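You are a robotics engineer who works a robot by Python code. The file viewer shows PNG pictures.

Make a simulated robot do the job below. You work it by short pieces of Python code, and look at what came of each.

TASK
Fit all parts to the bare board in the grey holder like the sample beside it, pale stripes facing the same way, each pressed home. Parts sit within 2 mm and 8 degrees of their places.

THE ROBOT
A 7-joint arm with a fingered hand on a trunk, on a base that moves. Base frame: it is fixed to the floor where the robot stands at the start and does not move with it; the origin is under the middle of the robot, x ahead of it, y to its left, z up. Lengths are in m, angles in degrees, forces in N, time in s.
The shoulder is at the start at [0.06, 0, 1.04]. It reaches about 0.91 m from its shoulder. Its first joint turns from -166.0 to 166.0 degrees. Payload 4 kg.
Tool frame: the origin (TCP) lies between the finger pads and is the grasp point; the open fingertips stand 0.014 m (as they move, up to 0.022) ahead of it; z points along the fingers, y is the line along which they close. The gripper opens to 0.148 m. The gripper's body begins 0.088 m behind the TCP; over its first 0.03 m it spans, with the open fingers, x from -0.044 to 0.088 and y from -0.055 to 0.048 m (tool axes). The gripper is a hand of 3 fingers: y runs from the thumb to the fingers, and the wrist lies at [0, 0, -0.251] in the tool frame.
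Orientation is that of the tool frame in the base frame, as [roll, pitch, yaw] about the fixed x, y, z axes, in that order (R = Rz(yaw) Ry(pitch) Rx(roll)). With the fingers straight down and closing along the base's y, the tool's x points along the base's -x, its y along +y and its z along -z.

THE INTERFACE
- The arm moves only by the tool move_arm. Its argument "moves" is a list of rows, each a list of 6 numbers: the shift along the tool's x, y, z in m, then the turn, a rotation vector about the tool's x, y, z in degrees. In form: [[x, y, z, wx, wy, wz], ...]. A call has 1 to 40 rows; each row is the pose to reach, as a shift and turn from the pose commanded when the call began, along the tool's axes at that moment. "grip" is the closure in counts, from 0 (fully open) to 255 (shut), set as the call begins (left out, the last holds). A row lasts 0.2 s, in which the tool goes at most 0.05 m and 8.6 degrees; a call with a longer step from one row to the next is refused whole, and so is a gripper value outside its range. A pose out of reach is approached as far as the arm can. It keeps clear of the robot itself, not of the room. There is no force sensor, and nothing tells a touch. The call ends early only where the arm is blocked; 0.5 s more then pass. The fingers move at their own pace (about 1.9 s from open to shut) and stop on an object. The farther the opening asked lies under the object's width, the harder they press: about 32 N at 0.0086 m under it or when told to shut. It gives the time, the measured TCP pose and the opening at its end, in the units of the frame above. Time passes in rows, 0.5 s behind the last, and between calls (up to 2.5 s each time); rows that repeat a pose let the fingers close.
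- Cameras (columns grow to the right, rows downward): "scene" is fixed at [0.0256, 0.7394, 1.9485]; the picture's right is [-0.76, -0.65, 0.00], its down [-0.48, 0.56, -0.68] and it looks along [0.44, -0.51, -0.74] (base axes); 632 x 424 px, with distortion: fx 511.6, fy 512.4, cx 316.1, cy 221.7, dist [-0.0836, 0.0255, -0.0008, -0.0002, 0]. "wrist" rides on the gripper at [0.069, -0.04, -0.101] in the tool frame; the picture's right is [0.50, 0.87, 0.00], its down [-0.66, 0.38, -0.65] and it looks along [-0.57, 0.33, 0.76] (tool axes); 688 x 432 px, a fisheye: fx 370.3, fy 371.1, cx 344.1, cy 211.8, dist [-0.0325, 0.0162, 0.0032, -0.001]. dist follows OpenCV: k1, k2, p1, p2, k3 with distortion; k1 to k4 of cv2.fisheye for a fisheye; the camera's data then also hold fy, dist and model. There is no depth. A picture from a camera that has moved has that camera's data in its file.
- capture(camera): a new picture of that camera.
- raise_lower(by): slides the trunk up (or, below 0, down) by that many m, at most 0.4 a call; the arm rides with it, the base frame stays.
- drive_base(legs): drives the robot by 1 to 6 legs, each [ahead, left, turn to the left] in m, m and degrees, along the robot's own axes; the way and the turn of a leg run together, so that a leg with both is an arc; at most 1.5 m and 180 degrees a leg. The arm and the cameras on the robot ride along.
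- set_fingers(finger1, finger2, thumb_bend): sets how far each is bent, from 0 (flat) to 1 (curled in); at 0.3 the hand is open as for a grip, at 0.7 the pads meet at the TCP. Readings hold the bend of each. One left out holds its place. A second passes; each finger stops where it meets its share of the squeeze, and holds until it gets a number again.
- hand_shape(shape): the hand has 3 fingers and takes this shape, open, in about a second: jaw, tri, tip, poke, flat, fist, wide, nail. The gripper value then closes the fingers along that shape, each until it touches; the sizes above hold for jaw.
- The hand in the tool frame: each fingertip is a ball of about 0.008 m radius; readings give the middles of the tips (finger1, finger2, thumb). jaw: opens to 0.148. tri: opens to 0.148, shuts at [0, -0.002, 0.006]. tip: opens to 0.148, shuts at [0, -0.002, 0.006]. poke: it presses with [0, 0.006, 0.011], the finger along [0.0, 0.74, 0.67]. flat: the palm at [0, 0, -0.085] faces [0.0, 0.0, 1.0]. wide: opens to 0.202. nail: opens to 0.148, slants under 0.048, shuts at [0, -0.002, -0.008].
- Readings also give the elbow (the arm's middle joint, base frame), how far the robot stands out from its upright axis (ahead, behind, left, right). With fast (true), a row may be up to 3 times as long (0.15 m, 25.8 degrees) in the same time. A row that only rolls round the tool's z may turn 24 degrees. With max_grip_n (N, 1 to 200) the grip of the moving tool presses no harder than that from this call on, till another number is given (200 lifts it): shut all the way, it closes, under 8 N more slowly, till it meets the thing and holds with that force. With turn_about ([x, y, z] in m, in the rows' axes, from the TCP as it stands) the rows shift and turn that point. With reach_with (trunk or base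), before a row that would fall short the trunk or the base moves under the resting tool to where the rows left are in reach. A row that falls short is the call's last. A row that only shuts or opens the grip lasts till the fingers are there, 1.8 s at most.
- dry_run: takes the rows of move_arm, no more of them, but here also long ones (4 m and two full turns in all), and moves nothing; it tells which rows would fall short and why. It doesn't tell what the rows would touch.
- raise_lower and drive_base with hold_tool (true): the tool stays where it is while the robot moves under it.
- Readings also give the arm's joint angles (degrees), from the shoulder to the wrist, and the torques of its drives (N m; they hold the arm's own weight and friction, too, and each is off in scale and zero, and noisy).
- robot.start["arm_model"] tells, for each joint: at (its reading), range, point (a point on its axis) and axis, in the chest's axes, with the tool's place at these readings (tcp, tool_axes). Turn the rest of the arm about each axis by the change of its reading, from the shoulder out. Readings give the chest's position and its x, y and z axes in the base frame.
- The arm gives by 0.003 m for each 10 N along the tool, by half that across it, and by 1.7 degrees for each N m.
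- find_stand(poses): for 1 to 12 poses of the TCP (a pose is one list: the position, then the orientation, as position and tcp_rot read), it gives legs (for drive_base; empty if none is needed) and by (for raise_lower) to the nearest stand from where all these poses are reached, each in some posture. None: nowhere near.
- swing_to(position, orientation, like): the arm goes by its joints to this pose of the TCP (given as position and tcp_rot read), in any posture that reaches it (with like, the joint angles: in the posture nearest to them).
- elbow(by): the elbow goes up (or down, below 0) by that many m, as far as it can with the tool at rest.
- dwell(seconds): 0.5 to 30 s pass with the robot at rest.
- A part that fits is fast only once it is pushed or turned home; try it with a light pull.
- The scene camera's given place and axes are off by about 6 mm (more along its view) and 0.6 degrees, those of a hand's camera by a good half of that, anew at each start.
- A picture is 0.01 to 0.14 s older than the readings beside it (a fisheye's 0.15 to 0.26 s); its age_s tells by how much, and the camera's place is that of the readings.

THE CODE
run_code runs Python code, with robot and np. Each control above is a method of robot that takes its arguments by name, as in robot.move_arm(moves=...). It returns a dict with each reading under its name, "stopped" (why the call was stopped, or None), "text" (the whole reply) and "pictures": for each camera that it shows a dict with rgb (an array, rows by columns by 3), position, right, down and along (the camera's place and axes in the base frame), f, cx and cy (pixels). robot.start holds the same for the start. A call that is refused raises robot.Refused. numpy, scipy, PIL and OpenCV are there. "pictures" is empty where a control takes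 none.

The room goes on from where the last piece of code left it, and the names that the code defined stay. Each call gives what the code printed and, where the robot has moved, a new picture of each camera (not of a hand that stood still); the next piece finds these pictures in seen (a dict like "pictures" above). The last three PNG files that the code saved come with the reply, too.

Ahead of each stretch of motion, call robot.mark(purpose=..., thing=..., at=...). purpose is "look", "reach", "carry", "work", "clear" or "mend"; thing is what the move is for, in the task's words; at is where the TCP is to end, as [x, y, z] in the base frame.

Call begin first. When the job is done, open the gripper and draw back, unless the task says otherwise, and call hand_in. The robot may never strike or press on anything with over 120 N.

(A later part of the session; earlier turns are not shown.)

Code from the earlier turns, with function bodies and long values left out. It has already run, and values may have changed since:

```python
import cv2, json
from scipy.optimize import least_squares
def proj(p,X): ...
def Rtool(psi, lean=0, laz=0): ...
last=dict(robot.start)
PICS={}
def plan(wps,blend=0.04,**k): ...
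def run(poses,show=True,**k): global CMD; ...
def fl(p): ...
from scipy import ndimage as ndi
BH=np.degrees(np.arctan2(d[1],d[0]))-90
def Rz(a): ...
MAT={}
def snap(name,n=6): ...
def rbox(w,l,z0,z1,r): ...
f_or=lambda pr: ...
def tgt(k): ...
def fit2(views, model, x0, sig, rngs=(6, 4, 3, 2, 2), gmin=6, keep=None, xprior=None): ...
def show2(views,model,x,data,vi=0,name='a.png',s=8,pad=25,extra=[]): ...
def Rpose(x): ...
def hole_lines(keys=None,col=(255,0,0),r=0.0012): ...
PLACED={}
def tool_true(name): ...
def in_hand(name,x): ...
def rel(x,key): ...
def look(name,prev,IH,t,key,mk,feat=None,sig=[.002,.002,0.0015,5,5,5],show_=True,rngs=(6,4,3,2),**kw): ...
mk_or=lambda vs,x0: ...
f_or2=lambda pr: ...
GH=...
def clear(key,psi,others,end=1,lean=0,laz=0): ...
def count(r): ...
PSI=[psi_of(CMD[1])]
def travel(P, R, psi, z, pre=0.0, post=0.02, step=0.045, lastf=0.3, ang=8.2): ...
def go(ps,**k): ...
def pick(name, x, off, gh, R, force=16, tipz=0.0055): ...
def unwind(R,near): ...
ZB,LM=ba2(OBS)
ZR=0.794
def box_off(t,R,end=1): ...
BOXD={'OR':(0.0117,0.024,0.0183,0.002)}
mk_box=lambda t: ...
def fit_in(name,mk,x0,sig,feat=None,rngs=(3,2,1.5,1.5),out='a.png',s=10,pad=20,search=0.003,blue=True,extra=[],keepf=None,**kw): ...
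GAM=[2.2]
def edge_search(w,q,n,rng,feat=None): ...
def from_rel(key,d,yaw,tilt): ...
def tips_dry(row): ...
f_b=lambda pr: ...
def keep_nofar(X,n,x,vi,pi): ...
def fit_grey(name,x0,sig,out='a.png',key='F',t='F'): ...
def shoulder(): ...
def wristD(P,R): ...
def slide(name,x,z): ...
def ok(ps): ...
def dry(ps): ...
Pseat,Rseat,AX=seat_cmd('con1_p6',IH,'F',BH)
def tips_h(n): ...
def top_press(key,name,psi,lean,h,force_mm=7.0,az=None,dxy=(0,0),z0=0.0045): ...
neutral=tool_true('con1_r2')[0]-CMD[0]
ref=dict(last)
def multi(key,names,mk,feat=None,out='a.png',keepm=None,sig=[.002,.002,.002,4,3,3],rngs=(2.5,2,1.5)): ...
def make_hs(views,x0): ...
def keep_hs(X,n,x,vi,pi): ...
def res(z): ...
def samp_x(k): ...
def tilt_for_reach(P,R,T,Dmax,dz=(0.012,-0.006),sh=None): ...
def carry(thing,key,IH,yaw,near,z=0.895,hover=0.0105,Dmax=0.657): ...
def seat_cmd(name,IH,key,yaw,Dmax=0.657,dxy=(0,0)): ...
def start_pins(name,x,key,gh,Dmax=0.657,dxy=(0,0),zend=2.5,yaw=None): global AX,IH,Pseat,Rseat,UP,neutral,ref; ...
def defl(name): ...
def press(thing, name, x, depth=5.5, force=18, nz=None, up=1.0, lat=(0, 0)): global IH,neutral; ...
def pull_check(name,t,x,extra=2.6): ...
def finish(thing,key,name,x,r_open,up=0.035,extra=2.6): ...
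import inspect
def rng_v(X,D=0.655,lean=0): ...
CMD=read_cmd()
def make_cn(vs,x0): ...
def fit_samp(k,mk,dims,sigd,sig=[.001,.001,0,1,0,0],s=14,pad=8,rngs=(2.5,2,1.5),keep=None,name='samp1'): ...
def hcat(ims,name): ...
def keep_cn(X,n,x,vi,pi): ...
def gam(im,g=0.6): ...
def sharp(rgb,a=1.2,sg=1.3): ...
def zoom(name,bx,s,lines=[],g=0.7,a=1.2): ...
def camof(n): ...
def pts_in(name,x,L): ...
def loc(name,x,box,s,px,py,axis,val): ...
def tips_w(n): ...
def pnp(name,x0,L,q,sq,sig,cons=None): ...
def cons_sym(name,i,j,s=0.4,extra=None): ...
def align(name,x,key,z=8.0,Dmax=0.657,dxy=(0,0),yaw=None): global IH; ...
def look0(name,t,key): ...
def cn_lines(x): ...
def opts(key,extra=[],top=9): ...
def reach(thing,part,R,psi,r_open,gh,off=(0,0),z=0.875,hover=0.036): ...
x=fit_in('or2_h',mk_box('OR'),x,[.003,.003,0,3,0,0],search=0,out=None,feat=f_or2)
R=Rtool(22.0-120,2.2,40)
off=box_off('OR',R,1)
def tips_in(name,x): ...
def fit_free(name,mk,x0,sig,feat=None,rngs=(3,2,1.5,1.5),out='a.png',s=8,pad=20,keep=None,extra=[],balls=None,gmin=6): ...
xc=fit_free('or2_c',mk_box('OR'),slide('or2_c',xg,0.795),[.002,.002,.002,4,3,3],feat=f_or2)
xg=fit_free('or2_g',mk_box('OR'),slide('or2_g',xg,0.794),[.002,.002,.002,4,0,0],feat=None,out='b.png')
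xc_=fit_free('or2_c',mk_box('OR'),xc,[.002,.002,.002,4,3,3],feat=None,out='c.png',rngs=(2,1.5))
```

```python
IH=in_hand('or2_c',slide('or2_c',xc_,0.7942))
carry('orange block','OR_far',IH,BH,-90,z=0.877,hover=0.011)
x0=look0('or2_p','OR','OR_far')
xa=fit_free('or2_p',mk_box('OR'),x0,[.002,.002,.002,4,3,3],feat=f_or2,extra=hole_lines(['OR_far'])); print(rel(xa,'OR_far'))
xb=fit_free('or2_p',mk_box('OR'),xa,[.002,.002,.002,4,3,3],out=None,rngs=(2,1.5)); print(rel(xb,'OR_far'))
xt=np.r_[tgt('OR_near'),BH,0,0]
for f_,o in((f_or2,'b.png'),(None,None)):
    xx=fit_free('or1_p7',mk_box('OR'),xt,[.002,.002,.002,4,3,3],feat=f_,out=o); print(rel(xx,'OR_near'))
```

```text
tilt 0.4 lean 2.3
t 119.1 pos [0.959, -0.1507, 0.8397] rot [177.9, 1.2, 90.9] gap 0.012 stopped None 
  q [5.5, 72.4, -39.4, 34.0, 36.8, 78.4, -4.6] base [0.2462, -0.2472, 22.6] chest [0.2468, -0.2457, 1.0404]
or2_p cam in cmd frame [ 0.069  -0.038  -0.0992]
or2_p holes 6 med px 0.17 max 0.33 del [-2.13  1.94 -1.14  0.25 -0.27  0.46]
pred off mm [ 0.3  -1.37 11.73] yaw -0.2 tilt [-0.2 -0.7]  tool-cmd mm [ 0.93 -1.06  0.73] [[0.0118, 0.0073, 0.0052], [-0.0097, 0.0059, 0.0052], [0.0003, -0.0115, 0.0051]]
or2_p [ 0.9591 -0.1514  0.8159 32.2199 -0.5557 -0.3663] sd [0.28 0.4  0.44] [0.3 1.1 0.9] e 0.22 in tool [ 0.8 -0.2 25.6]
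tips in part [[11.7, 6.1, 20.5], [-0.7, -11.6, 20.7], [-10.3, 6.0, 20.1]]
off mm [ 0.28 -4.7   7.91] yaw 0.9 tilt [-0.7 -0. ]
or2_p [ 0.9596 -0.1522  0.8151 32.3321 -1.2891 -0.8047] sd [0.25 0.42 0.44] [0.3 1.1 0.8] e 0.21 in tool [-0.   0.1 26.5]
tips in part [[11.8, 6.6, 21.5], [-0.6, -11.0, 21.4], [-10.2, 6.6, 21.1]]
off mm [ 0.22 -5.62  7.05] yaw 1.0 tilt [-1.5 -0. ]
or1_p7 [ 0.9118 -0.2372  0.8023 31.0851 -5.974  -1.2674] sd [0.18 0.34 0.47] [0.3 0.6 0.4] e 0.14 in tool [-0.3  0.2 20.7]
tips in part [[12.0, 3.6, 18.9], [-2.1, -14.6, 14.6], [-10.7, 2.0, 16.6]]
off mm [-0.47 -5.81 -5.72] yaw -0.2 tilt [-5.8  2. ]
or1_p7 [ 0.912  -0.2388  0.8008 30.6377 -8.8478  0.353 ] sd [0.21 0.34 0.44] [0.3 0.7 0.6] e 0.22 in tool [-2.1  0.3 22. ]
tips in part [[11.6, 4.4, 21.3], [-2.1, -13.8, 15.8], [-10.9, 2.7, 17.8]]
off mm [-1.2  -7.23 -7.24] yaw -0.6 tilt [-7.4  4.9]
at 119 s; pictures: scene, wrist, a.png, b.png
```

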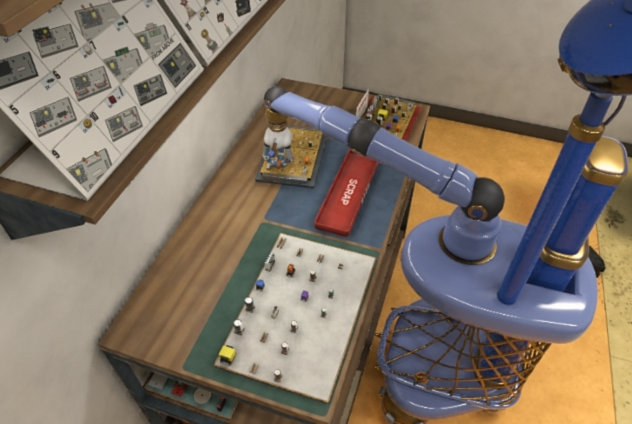

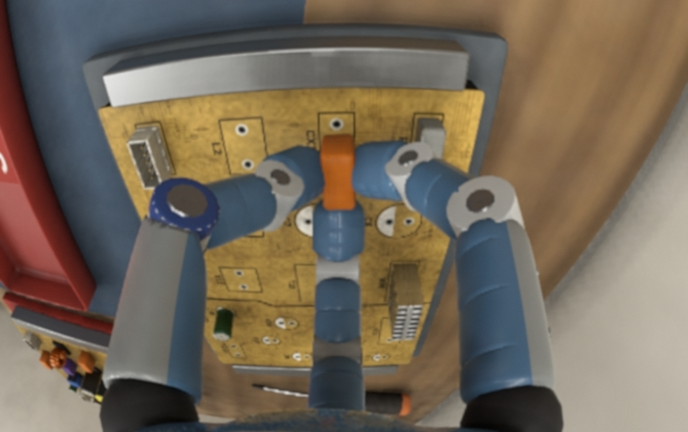

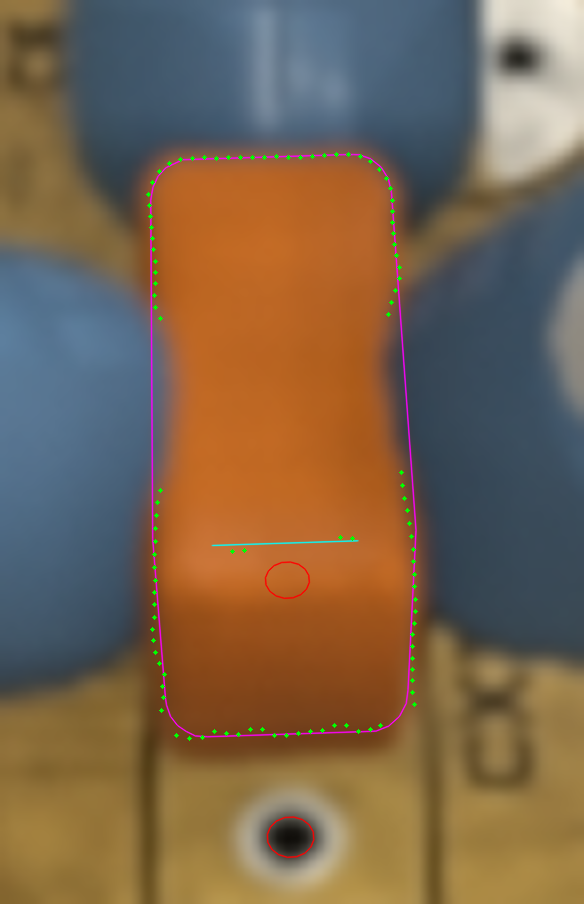

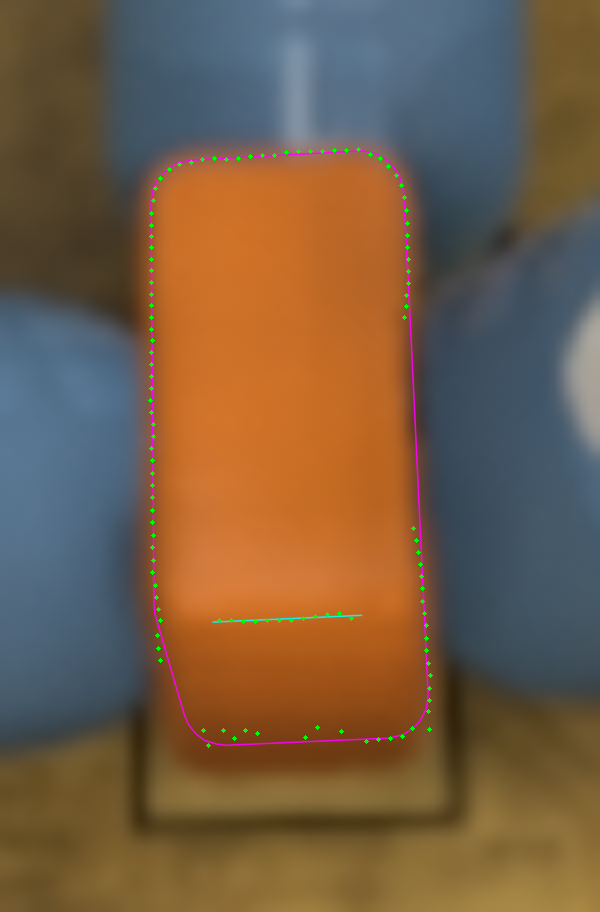

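```python
def box_sil(name,x,dims,col=(0,255,255)):
    P=rbox(dims[0],dims[1],0,dims[2],dims[3])@Rpose(x).T+x[:3]; q=proj(camof(name),P).astype(np.float32); i=cv2.convexHull(q,returnPoints=False)[:,0]; return [(P[np.r_[i,i[0]]],col)]
b2=(305,110,370,220)
hcat([zoom('or1_p7',b2,9,box_sil('or1_p7',xt,BOXD['OR']),g=1,a=0),zoom('or2_p',b2,9,box_sil('or2_p',x0,BOXD['OR'])+hole_lines(['OR_far']),g=1,a=0)],'a.png')
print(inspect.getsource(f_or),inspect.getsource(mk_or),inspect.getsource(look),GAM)
for n in('or1_p7','or2_p'):
    print(n,PICS[n]['rgb'][122:146,337].tolist())
```

```text
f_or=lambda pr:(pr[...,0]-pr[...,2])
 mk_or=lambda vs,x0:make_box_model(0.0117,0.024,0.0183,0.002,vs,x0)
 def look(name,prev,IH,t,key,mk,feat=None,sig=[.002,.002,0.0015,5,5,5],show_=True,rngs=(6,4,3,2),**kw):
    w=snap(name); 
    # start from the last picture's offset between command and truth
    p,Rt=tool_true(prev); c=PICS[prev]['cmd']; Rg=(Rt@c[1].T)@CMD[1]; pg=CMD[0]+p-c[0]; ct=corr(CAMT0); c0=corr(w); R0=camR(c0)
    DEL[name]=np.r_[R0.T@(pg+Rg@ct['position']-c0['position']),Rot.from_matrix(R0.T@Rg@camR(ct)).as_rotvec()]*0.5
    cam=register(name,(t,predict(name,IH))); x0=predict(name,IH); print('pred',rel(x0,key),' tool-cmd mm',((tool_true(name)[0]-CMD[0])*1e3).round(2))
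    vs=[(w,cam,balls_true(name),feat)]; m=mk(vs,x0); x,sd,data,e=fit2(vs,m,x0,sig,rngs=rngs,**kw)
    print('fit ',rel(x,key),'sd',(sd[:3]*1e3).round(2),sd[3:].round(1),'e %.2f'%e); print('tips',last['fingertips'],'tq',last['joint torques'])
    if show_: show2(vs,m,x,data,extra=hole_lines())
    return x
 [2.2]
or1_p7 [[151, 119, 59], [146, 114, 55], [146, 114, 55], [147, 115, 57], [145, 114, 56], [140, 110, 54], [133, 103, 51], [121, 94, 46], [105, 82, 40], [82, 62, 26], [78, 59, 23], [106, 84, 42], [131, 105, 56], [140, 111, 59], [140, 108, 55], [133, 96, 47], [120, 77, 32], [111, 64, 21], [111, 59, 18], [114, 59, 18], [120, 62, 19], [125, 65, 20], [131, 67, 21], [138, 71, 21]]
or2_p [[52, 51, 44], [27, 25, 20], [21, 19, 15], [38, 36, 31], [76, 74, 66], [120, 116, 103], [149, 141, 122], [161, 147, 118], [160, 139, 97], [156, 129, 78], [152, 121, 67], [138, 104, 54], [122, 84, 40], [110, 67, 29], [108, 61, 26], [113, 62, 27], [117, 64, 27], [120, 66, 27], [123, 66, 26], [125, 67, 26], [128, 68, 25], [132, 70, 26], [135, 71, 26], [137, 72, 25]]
at 119 s; pictures: a.png
```

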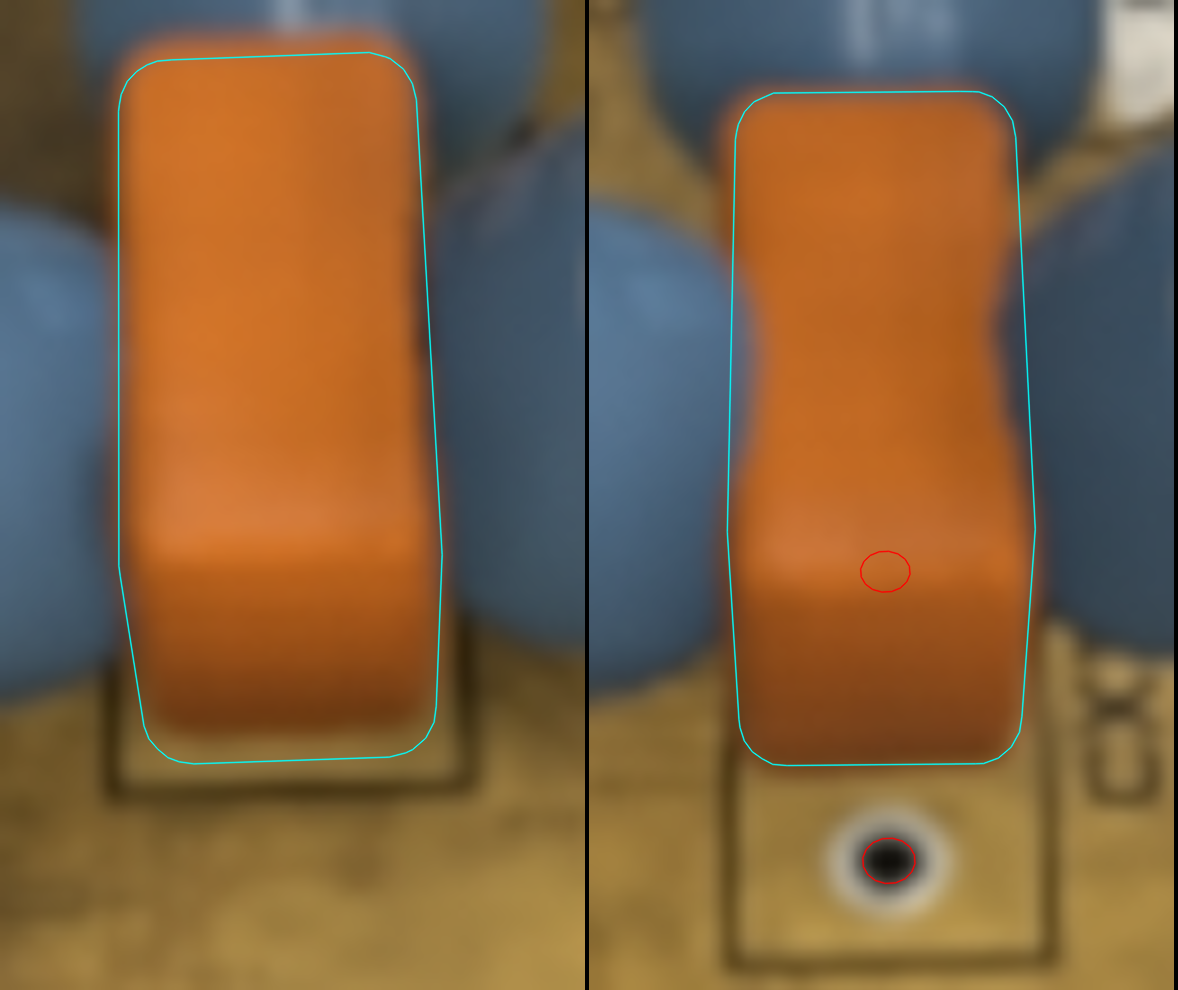

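```python
def keep_tips(name,rad=0.0085,skip=(),lines=False):
    T=tips_w(name)
    def k(X,n,x,vi,pi):
        if pi>0: return np.full(len(X),lines)
        ok=np.ones(len(X),bool)
        for i in range(3):
            if i not in skip: ok&=np.linalg.norm((X-T[i])[:,:2],axis=1)>rad
        return ok
    return k
xa=fit_free('or2_p',mk_box('OR'),x0,[.002,.002,.002,4,2,2],keep=keep_tips('or2_p',0.009,skip=(1,)),rngs=(2,2,1.5),extra=hole_lines(['OR_far'])); print(rel(xa,'OR_far'))
xx=fit_free('or1_p7',mk_box('OR'),from_rel('OR_near',[0,-0.6,0.6],0,[0,0]),[.002,.002,.002,4,2,2],keep=keep_tips('or1_p7',0.009,skip=(1,)),rngs=(2,2,1.5),out='b.png'); print(rel(xx,'OR_near'))
print(PICS['or2_p']['holes'].keys())
```

```text
or2_p [ 0.9573 -0.1475  0.8205 32.3377  0.5387 -0.9535] sd [0.27 0.39 0.33] [0.5 1.8 1.2] e 0.23 in tool [ 4.6 -1.8 20.8]
tips in part [[11.5, 2.0, 15.6], [-0.9, -15.6, 16.2], [-10.5, 1.9, 15.6]]
off mm [ 0.72 -0.41 12.54] yaw 1.1 tilt [-0.  -1.1]
or1_p7 [ 0.9096 -0.2322  0.807  32.3154  8.0313  3.2254] sd [0.54 0.83 0.76] [0.3 4.2 2.6] e 0.15 in tool [ 5.2 -2.2 16.6]
tips in part [[12.4, 1.7, 12.8], [-2.2, -16.6, 14.1], [-10.4, 0.3, 12.4]]
off mm [ 0.15 -0.38 -1.04] yaw 1.0 tilt [ 8.5 -1.4]
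dict_keys([('K_far', 0), ('K_far', 1), ('IND', 0), ('BLUE', 0), ('BLUE', 1), ('B_c', 0)])
at 119 s; pictures: a.png, b.png
```

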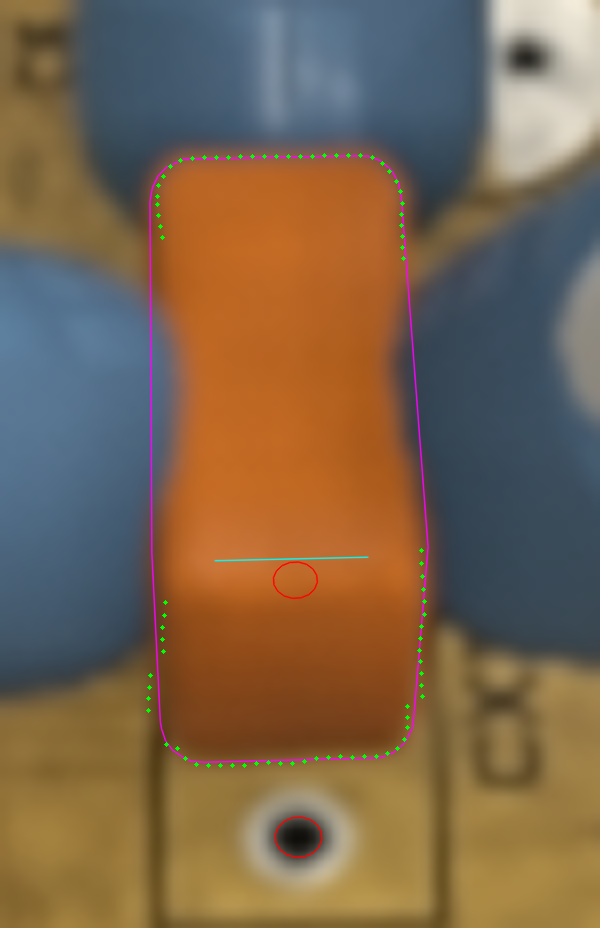

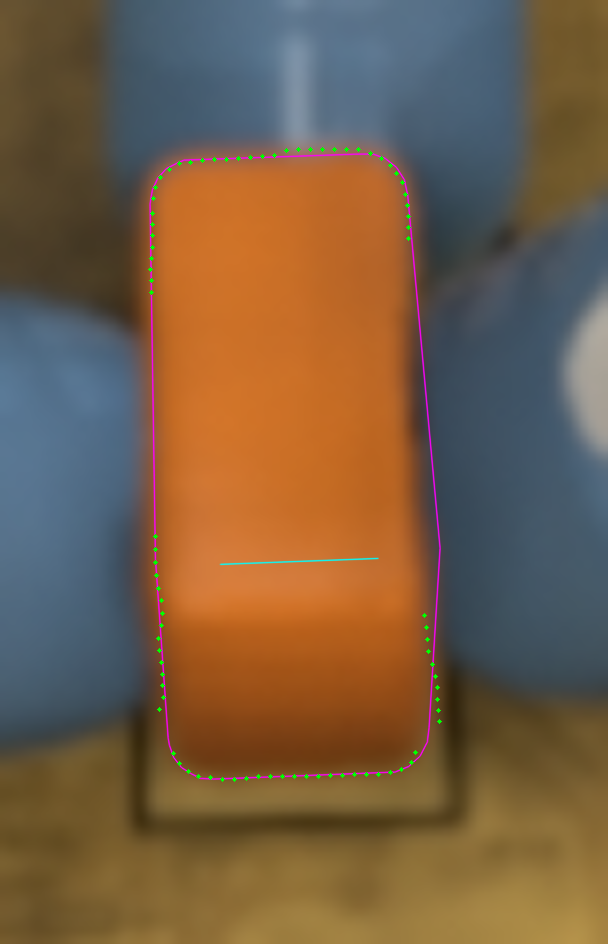

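```python
def or_rows(name,x,col=None):
    c=camof(name); P=rbox(*BOXD['OR'][:2],0,*BOXD['OR'][2:])@Rpose(x).T+x[:3]; q=proj(c,P); k=0.002*0.293
    rid=pts_in(name,x,[[0,BOXD['OR'][1]/2-k,0.018-k]])[0]; return np.array([q[:,1].min(),rid[1],q[:,1].max()])
def meas_rows(name,guess,c0=331,c1=343):
    im=(PICS[name]['rgb'][:,c0:c1].astype(float)/255)**2.2; p=im.mean(1); ys=np.arange(100,230,0.1); P=np.stack([ndi.map_coordinates(p[:,i],[ys],order=3) for i in range(3)],1)
    g=np.linalg.norm(ndi.gaussian_filter1d(P,5,axis=0,order=1),axis=1); o=[]
    for y,r in zip(guess,(3,6,3)):
        m=abs(ys-y)<r; o.append(ys[m][g[m].argmax()])
    return np.array(o)
xr=from_rel('OR_near',[0,-0.6,0.4],0,[0,0])
for n,x_ in(('or1_p7',xr),('or1_p8',xr),('or2_g',xg),('or2_p',xa)):
    m=or_rows(n,x_); o=meas_rows(n,m+[0,-2,0]); print(n,m.round(1),o.round(1),(o-m).round(1))
for n in('or1_p','or1_p2','or1_p3','or1_p4','or1_p5','or1_p6'):
    print(n,meas_rows(n,[137,157,214]).round(1),PICS[n]['read']['fingertips'],((tool_true(n)[0]-tgt('OR_near'))@Rz(BH)*1e3).round(1))
hcat([zoom(n,b2,4,[],g=1,a=0) for n in('or1_c','or1_p','or1_p2','or1_p3','or1_p7','or2_c','or2_p')],'a.png')
```

```text
or1_p7 [136.6 157.4 215.7] [133.6 157.2 215.6] [-3.  -0.2 -0.1]
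or1_p8 [137.2 158.  216.2] [137.7 157.8 215.7] [ 0.5 -0.2 -0.5]
or2_g [136.8 160.4 211.7] [137.4 161.2 211.2] [ 0.6  0.8 -0.5]
or2_p [133.2 158.6 209. ] [133.3 154.1 209. ] [ 0.1 -4.5 -0. ]
or1_p [135.8 160.2 214.1] [[0.013, 0.0058, 0.0034], [-0.0096, 0.0051, 0.0044], [-0.0009, -0.0116, 0.0052]] [ 1.6 -6.5 33.4]
or1_p2 [136.4 157.6 214.1] [[0.013, 0.0058, 0.0034], [-0.0096, 0.0051, 0.0044], [-0.0009, -0.0116, 0.0052]] [-0.9 -7.7 22.2]
or1_p3 [137.5 156.6 215.1] [[0.013, 0.0058, 0.0034], [-0.0096, 0.0051, 0.0044], [-0.0005, -0.0107, 0.0041]] [-0.9 -7.3 18.9]
or1_p4 [137.7 156.5 215.4] [[0.013, 0.0058, 0.0034], [-0.0099, 0.0047, 0.004], [-0.0005, -0.0107, 0.0041]] [-1.5 -7.5 17.8]
or1_p5 [137.5 157.2 215.8] [[0.013, 0.0058, 0.0034], [-0.0099, 0.0047, 0.004], [-0.0005, -0.0107, 0.0041]] [-1.4 -7.6 14.7]
or1_p6 [134.1 157.8 216. ] [[0.0128, 0.0079, 0.0039], [-0.0105, 0.0052, 0.0033], [-0.0005, -0.0107, 0.0041]] [-1.4 -7.5 14.5]
at 119 s; pictures: a.png
```

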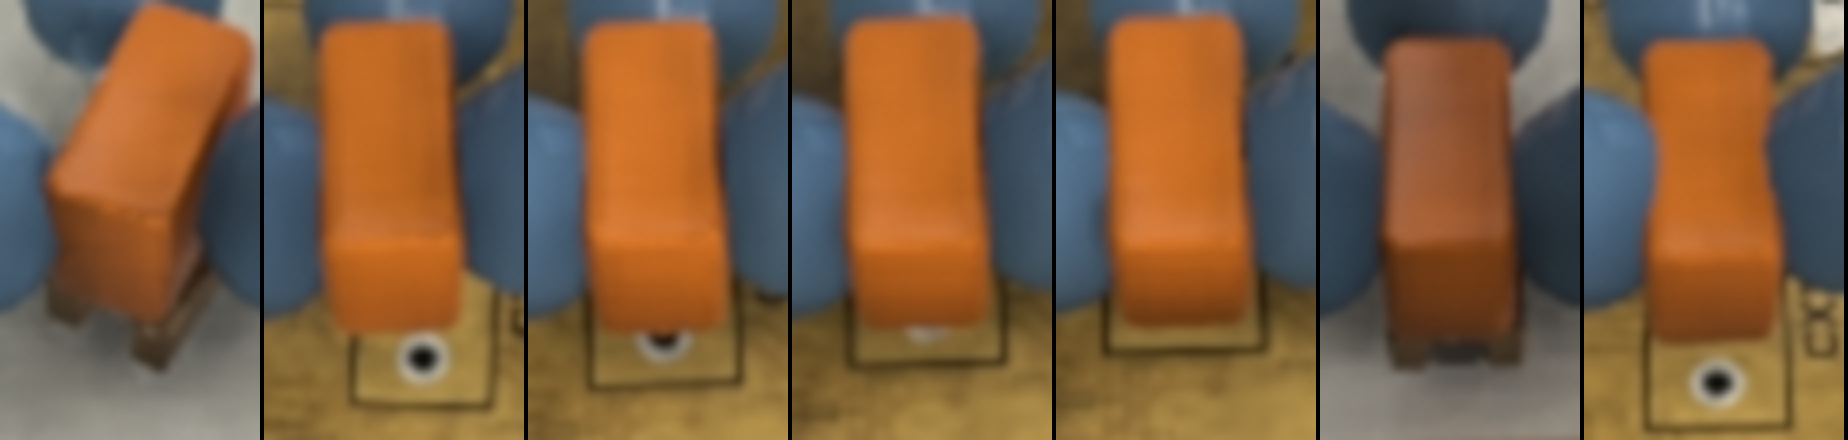

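```python
def or_solve(name,x0,key,rows=None):
    o=meas_rows(name,or_rows(name,x0)+[0,-1,0]) if rows is None else rows
    def mkx(z):
        x=np.array(x0,float); x[:3]+=Rz(BH)@[0,z[0]*1e-3,z[1]*1e-3]; x[4:6]+=(Rz(BH)@[z[2],0,0])[:2]; return x
    s=least_squares(lambda z:np.r_[(or_rows(name,mkx(z))-o-[0,0.2,0.2])/0.4,z[1]/3],np.zeros(3),diff_step=None,x_scale=1,jac='3-point'); x=mkx(s.x)
    print(o,rel(x,key),s.fun.round(1)); tips_in(name,x); return x
xo=or_solve('or2_p',xa,'OR_far',np.array([133.3,154.1,209.0]))
xa2=fit_free('or2_p',mk_box('OR'),xo,[.002,.002,.002,4,3,3],keep=keep_tips('or2_p',0.009,skip=(1,),lines=True),rngs=(2,2,1.5),extra=hole_lines(['OR_far'])); print(rel(xa2,'OR_far'))
```

```text
[133.3 154.1 209. ] off mm [ 0.72 -1.17 12.7 ] yaw 1.1 tilt [-6.1 -1.1] [ 0.   0.  -0.   0.1]
tips in part [[11.5, 1.1, 15.7], [-0.9, -16.5, 14.4], [-10.6, 1.1, 15.7]]
or2_p [ 0.9577 -0.1479  0.8209 32.421  -4.3546 -4.1558] sd [0.18 0.24 0.29] [0.5 0.6 0.7] e 0.20 in tool [ 4.2 -1.4 20.5]
tips in part [[11.4, 0.9, 15.4], [-1.0, -16.7, 14.2], [-10.6, 0.9, 15.5]]
off mm [ 0.85 -0.94 12.88] yaw 1.1 tilt [-5.9 -1.3]
at 119 s; pictures: a.png
```

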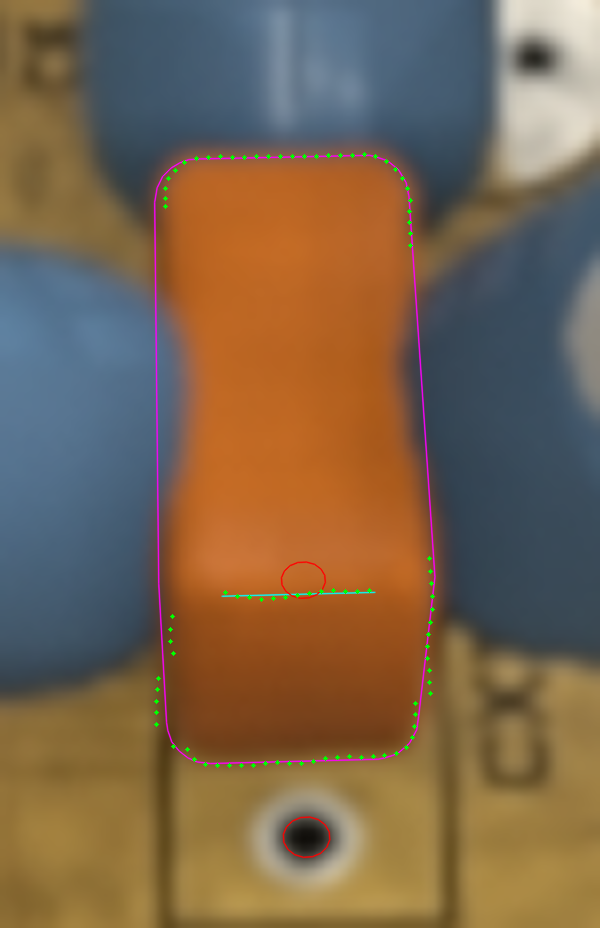

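```python
x=slide('or2_p',xa2,xa2[2]+0.0004)
align('or2_p',x,'OR_far',7.5,Dmax=0.659)
x0=look0('or2_p2','OR','OR_far')
xa2=fit_free('or2_p2',mk_box('OR'),x0,[.002,.002,.002,4,3,3],keep=keep_tips('or2_p2',0.009,skip=(1,),lines=True),rngs=(3,2,1.5),extra=hole_lines(['OR_far'])); print(rel(xa2,'OR_far'))
print(PICS['or2_p2']['holes'].keys())
```

```text
part tilt for reach 2.2 hand lean 3.4
t 120.0 pos [0.9572, -0.1516, 0.8336] rot [179.9, -3.4, 90.1] gap 0.012 stopped None 
  q [9.5, 74.6, -36.7, 29.1, 39.1, 81.9, -4.4] base [0.2462, -0.2472, 22.6] chest [0.2467, -0.2458, 1.0404]
or2_p2 cam in cmd frame [ 0.0675 -0.0399 -0.1002]
or2_p2 holes 8 med px 0.22 max 1.00 del [ 0.62 -0.14 -1.24 -1.69 -0.48  0.49]
pred off mm [-0.14  1.34  7.05] yaw 0.2 tilt [-0.9 -1.7]  tool-cmd mm [0.5  0.09 0.29] [[0.0118, 0.0073, 0.0052], [-0.0097, 0.0059, 0.0052], [0.0003, -0.0115, 0.0051]]
or2_p2 [ 0.9552 -0.1468  0.8148 30.8325 -0.9972 -0.0057] sd [0.16 0.19 0.31] [0.4 0.5 0.6] e 0.18 in tool [ 4.1 -2.  20.3]
tips in part [[11.3, 0.8, 15.7], [-0.8, -16.9, 14.0], [-10.7, 0.6, 14.9]]
off mm [-0.71  1.3   6.82] yaw -0.5 tilt [-0.9  0.5]
dict_keys([('K_far', 0), ('K_far', 1), ('PUR', 1), ('BLUE', 0), ('BLUE', 1), ('B_c', 0), ('B_c', 1)])
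at 120 s; pictures: scene, wrist, a.png
```

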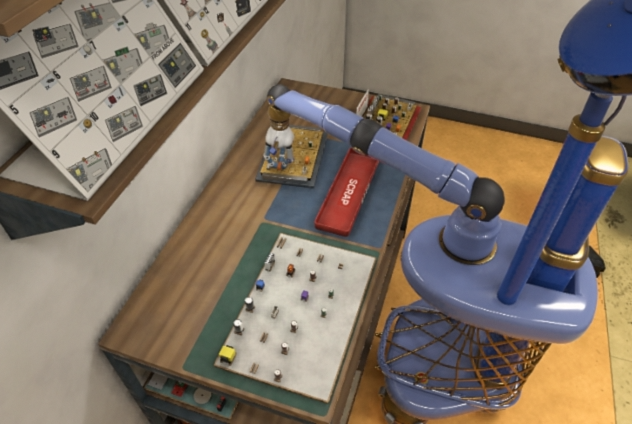

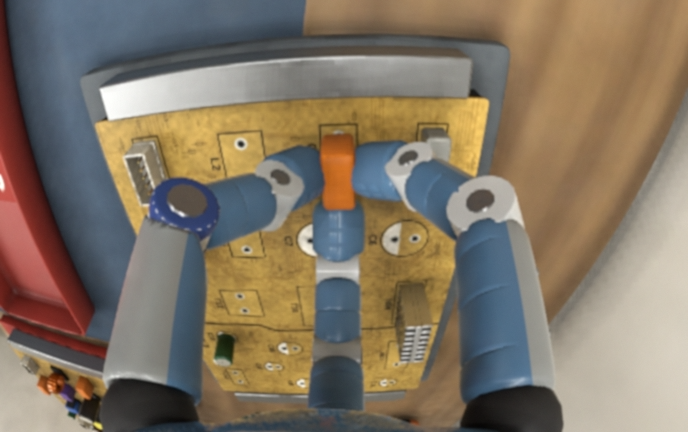

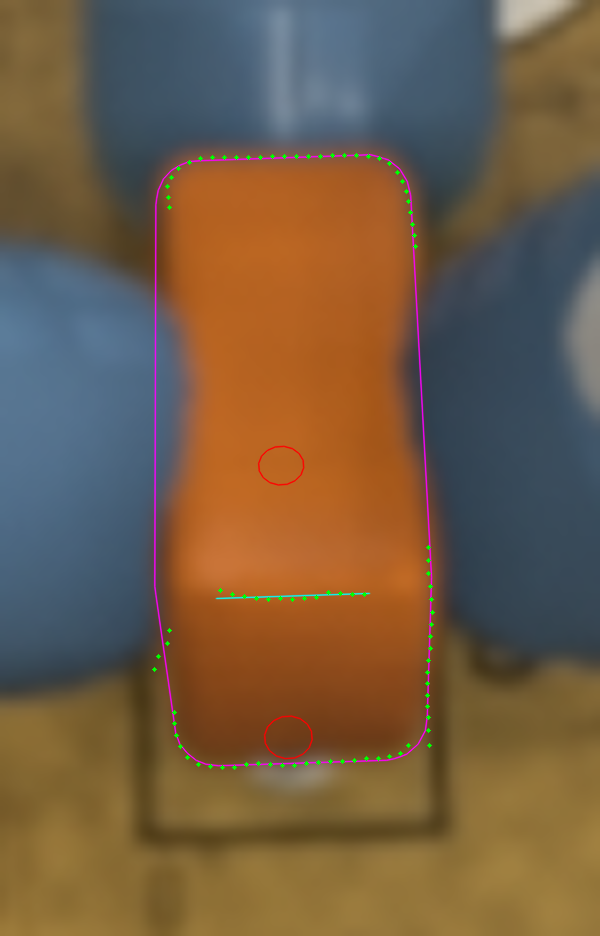

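```python
def start_pins(name,x,key,gh,Dmax=0.657,dxy=(0,0),zend=2.5,yaw=None):
    global IH,ref,neutral,Pseat,Rseat,AX,UP
    IH=in_hand(name,x); ref=dict(last); neutral=tool_true(name)[0]-CMD[0]; z0=min(0.008,max(x[2]-ZB,0.0066))
    Pseat,Rseat,AX=seat_cmd(name,IH,key,BH if yaw is None else yaw,Dmax,dxy); UP=-AX*[1,1,0]*gh
    ps=plan([(Pseat+AX*z0,Rseat)],step=0.004,ang=2.5,first=0.8,lastf=0.8)+[(Pseat+AX*z*1e-3+UP*f,Rseat) for z,f in((6,0),(4,0),(zend,0.3))]; ok(ps); return run(ps)
x=from_rel('OR_far',[-0.45,1.3,6.9],-0.2,[-0.9,-0.5])
start_pins('or2_p2',x,'OR_far',0.015,Dmax=0.6595,zend=2.5)
x0=look0('or2_p3','OR','OR_far'); defl('or2_p3')
xa3=fit_free('or2_p3',mk_box('OR'),x0,[.002,.002,.002,4,3,3],keep=keep_tips('or2_p3',0.009,skip=(1,),lines=True),rngs=(3,2,1.5),extra=hole_lines(['OR_far'])); print(rel(xa3,'OR_far'))
```

```text
part tilt for reach 0.9 hand lean 4.0
t 121.1 pos [0.9579, -0.1533, 0.8331] rot [179.8, -4.3, 90.1] gap 0.0113 stopped None 
  q [10.1, 75.0, -36.2, 28.3, 39.4, 82.0, -4.6] base [0.2462, -0.2473, 22.6] chest [0.2464, -0.2459, 1.0405]
or2_p3 cam in cmd frame [ 0.0692 -0.0399 -0.1028]
or2_p3 holes 8 med px 0.19 max 0.47 del [-0.48  0.21  0.52  0.84  0.65 -1.96]
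pred off mm [-0.04  0.1   3.96] yaw -0.2 tilt [-0.4 -1. ]  tool-cmd mm [0.31 0.1  1.75] [[0.0118, 0.0062, 0.0052], [-0.0097, 0.0059, 0.0052], [0.0002, -0.0122, 0.0057]]
defl [-0.15  0.1   1.46] F [-0.1  1.  -4.1]
or2_p3 TCP over board 23.9 tip centres [19.6 18.  18.1]
or2_p3 [ 0.9559 -0.1479  0.8116 28.8216 -0.6379 -0.7369] sd [0.17 0.17 0.29] [0.5 0.4 0.6] e 0.14 in tool [ 3.8 -2.3 20.6]
tips in part [[10.8, 1.7, 15.9], [0.2, -17.0, 14.2], [-10.9, 0.4, 14.6]]
off mm [-0.66  0.05  3.57] yaw -2.5 tilt [-0.9 -0.3]
at 121 s; pictures: scene, wrist, a.png
```

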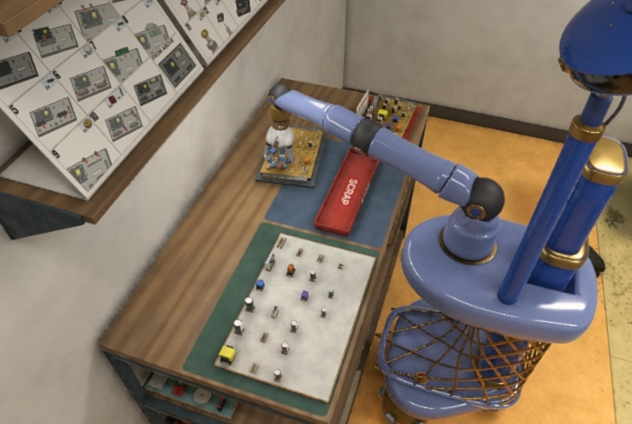

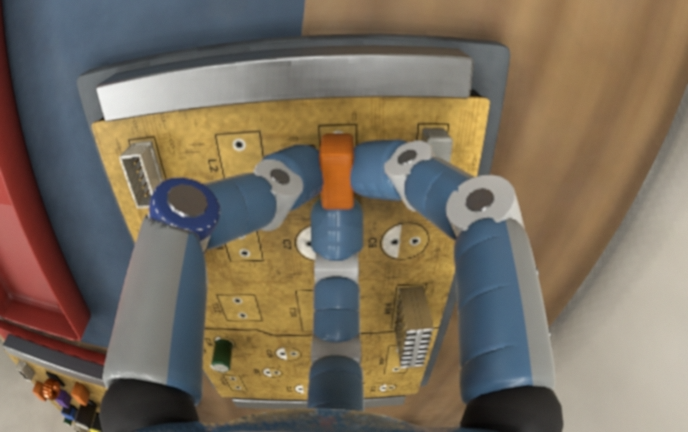

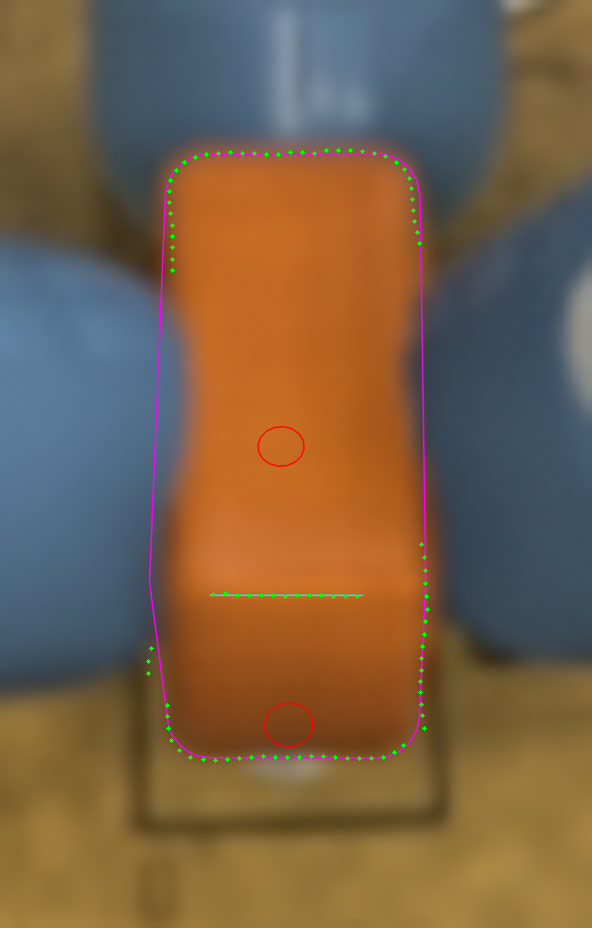

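```python
press('orange block','or2_p3',xa3,depth=6.0,force=18,lat=(0.0002,0))
x0=look0('or2_p4','OR','OR_far'); defl('or2_p4')
xs=np.r_[tgt('OR_far'),BH,0,0]
xa4=fit_free('or2_p4',mk_box('OR'),from_rel('OR_far',[-0.3,0,0.3],-1,[0,0]),[.002,.002,.002,4,3,3],keep=keep_tips('or2_p4',0.009,skip=(1,),lines=True),rngs=(3,2,1.5),extra=box_sil('or2_p4',xs,BOXD['OR'],(255,255,0))); print(rel(xa4,'OR_far'))
```

```text
t 122.8 pos [0.9581, -0.1534, 0.8272] rot [179.7, -4.1, 90.1] gap 0.0119 stopped None 
  q [10.3, 75.6, -36.0, 28.1, 39.4, 81.5, -4.6] base [0.2462, -0.2472, 22.6] chest [0.2465, -0.2441, 1.0396]
or2_p4 cam in cmd frame [ 0.068  -0.0402 -0.1059]
or2_p4 holes 6 med px 0.33 max 0.40 del [ 0.17 -0.84  1.13  0.83  0.53 -0.48]
pred off mm [-0.54 -0.8  -2.56] yaw -2.5 tilt [-1.  -0.3]  tool-cmd mm [ 0.48 -0.67  3.83] [[0.0118, 0.0062, 0.0052], [-0.009, 0.0067, 0.0054], [-0.0005, -0.0117, 0.0049]]
defl [-0.41 -0.64  3.53] F [ -0.7   2.1 -10.9]
or2_p4 TCP over board 17.7 tip centres [13.4 11.7 12.8]
or2_p4 [ 0.9567 -0.1486  0.8065 32.1149 -1.2178 -2.8675] sd [0.19 0.19 0.33] [0.4 0.5 0.7] e 0.17 in tool [ 3.8 -2.  19.6]
tips in part [[11.0, 0.9, 14.7], [0.4, -16.9, 12.5], [-10.7, -0.0, 14.7]]
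off mm [-0.32 -1.02 -1.55] yaw 0.8 tilt [-2.5 -1.8]
at 123 s; pictures: scene, wrist, a.png
```

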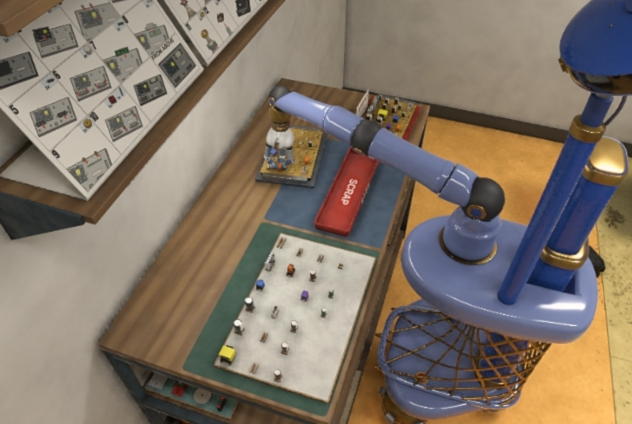

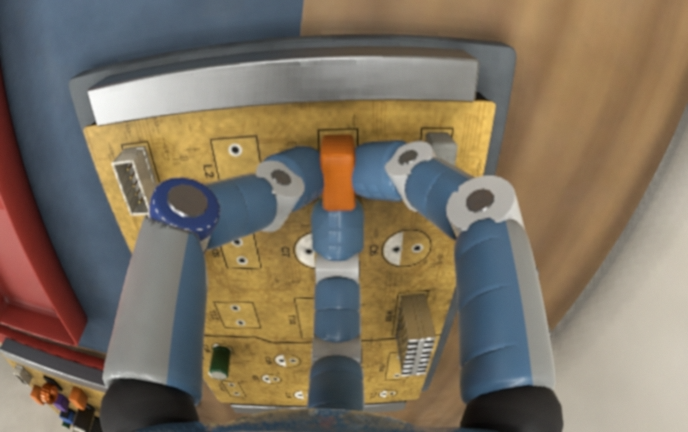

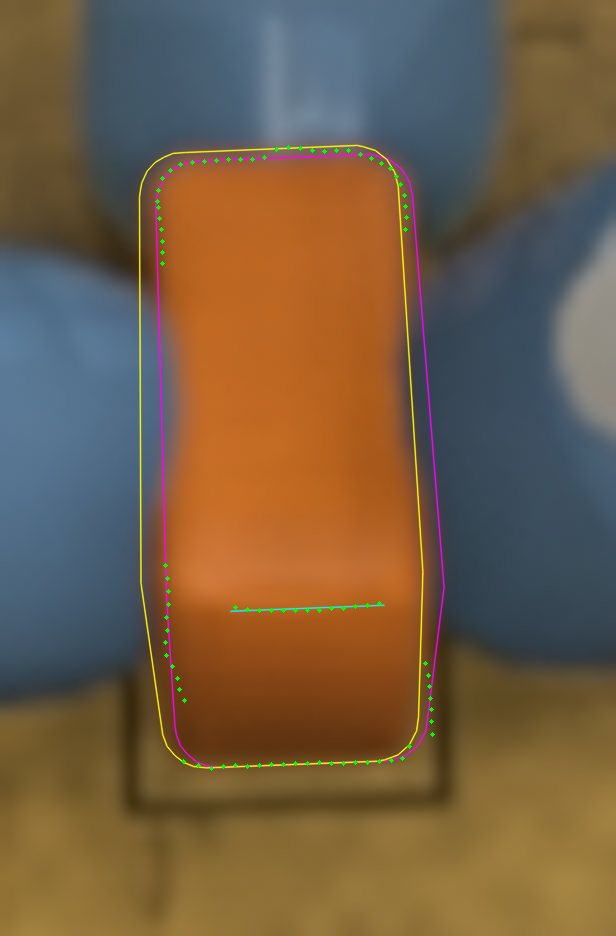

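```python
n=finish('orange block','OR_far','or2_p4',xs,0.020,up=0.035,extra=2.8)
if n:
    PSI[0]=unwind(CMD[1],PSI[0])
    hcat([zoom('or2_p4u',b2,7,box_sil('or2_p4u',xs,BOXD['OR']),g=1,a=0),zoom(n,(300,70,375,180),7,box_sil(n,xs,BOXD['OR']),g=1,a=0)],'a.png')
```

```text
or2_p4u cam in cmd frame [ 0.0678 -0.0395 -0.1002]
or2_p4u holes 7 med px 0.16 max 0.38 del [ 0.12 -0.73  0.67  0.56  0.34 -0.4 ]
rose 0.87
defl [-0.01 -0.42 -1.93] F [0.6 1.3 1.9]
or2_p4u TCP over board 18.6 tip centres [14.3 12.6 13.2]
t 125.9 pos [0.9587, -0.1542, 0.8635] rot [179.8, -4.1, 90.1] gap 0.0244 stopped None 
  q [11.4, 74.0, -35.9, 24.0, 38.5, 86.3, -2.9] base [0.2462, -0.2472, 22.6] chest [0.2476, -0.2447, 1.04]
or2_r cam in cmd frame [ 0.0683 -0.0397 -0.1008]
or2_r holes 13 med px 0.08 max 0.34 del [ 0.32 -1.73  2.23  1.34  0.25  0.03]
at 126 s; pictures: scene, wrist, a.png
```

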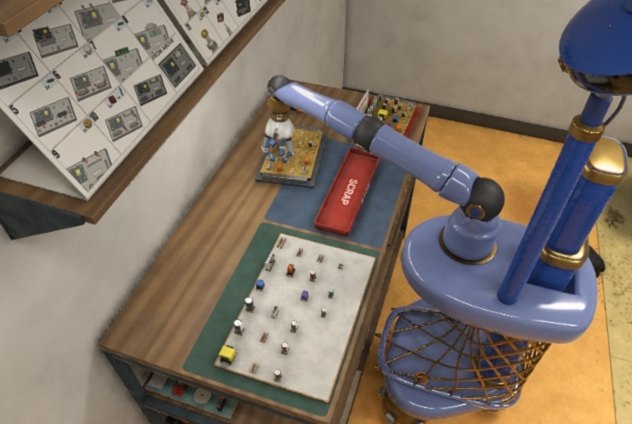

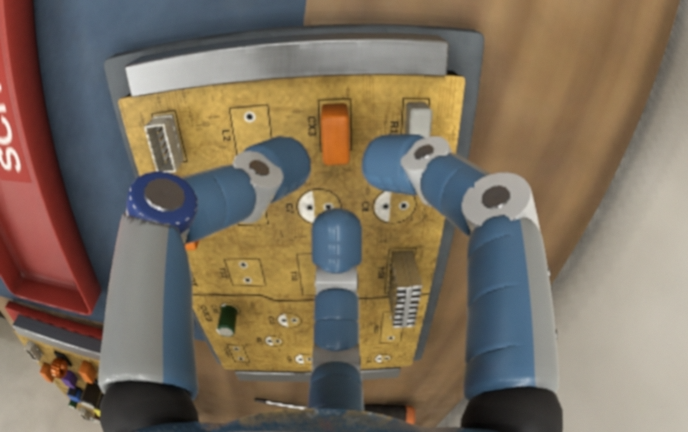

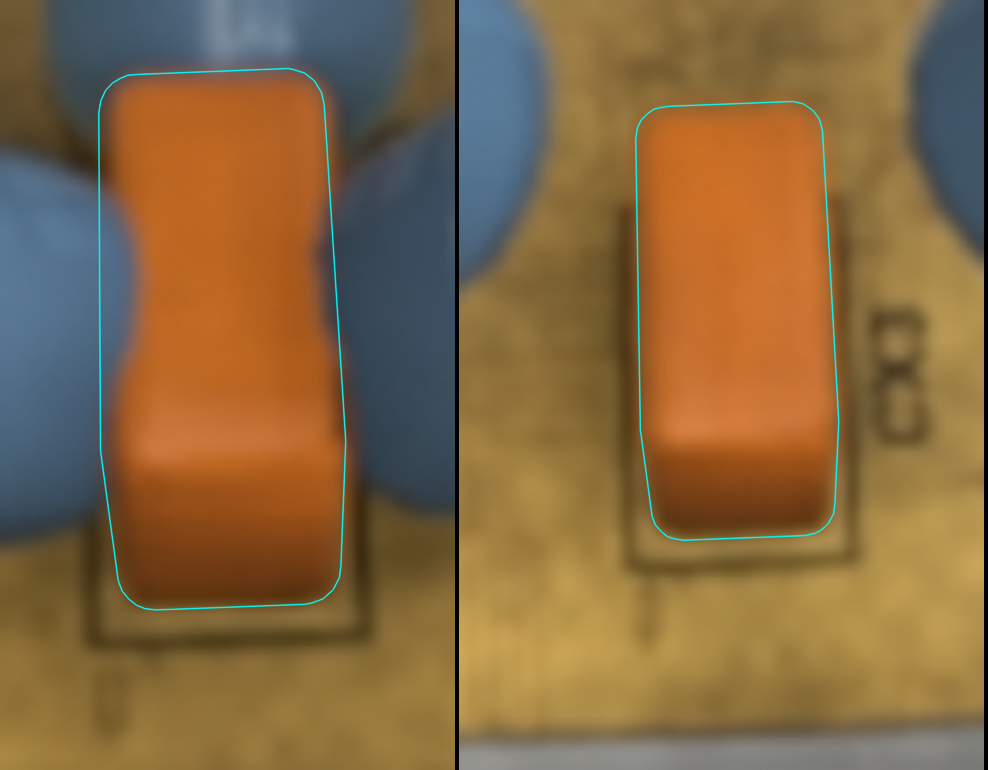

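```python
def around(name,X,h=0.009,R=40,Ry=None):
    q=proj(camof(name),np.array(X[:3])+[0,0,h])[0].astype(int); Ry=Ry or R; return (max(q[0]-R,0),max(q[1]-Ry,0),min(q[0]+R,688),min(q[1]+Ry,432))
xt=np.r_[tgt('OR_near'),BH,0,0]
hcat([zoom(n,around(n,xt,R=33,Ry=45),7,box_sil(n,xt,BOXD['OR']),g=1,a=0) for n in('or1_r','G1_r','hs1_r')],'a.png')
ims=[zoom('samp1',around('samp1',samp_x('IND'),0.012,26),12,g=0.8,a=0.5)]
for n in('con3_h','con3_g'):
    ims.append(zoom(n,around(n,np.r_[MAT['ind'][:2],ZR],0.012,32),10,g=0.8,a=0.5))
hcat(ims,'b.png')
ims=[]
for n in('hs1_h','hs1_g','con1_h','con1_g'):
    b=around(n,np.r_[MAT['ind'][:2],ZR],0.012,42); 
    if b[2]>b[0]+10 and b[3]>b[1]+10: ims.append(zoom(n,b,5,g=0.8,a=0.5))
hcat(ims,'c.png')
```

```text
Traceback (most recent call last):
  File "code127", line 13, in <module>
    hcat(ims,'c.png')
    ~~~~^^^^^^^^^^^^^
  File "code97", line 13, in hcat
    H=max(i.shape[0] for i in ims); Image.fromarray(np.hstack([np.pad(i,((0,H-i.shape[0]),(0,4),(0,0))) for i in ims])).save(name)
ValueError: max() iterable argument is empty
at 126 s; pictures: a.png, b.png
```

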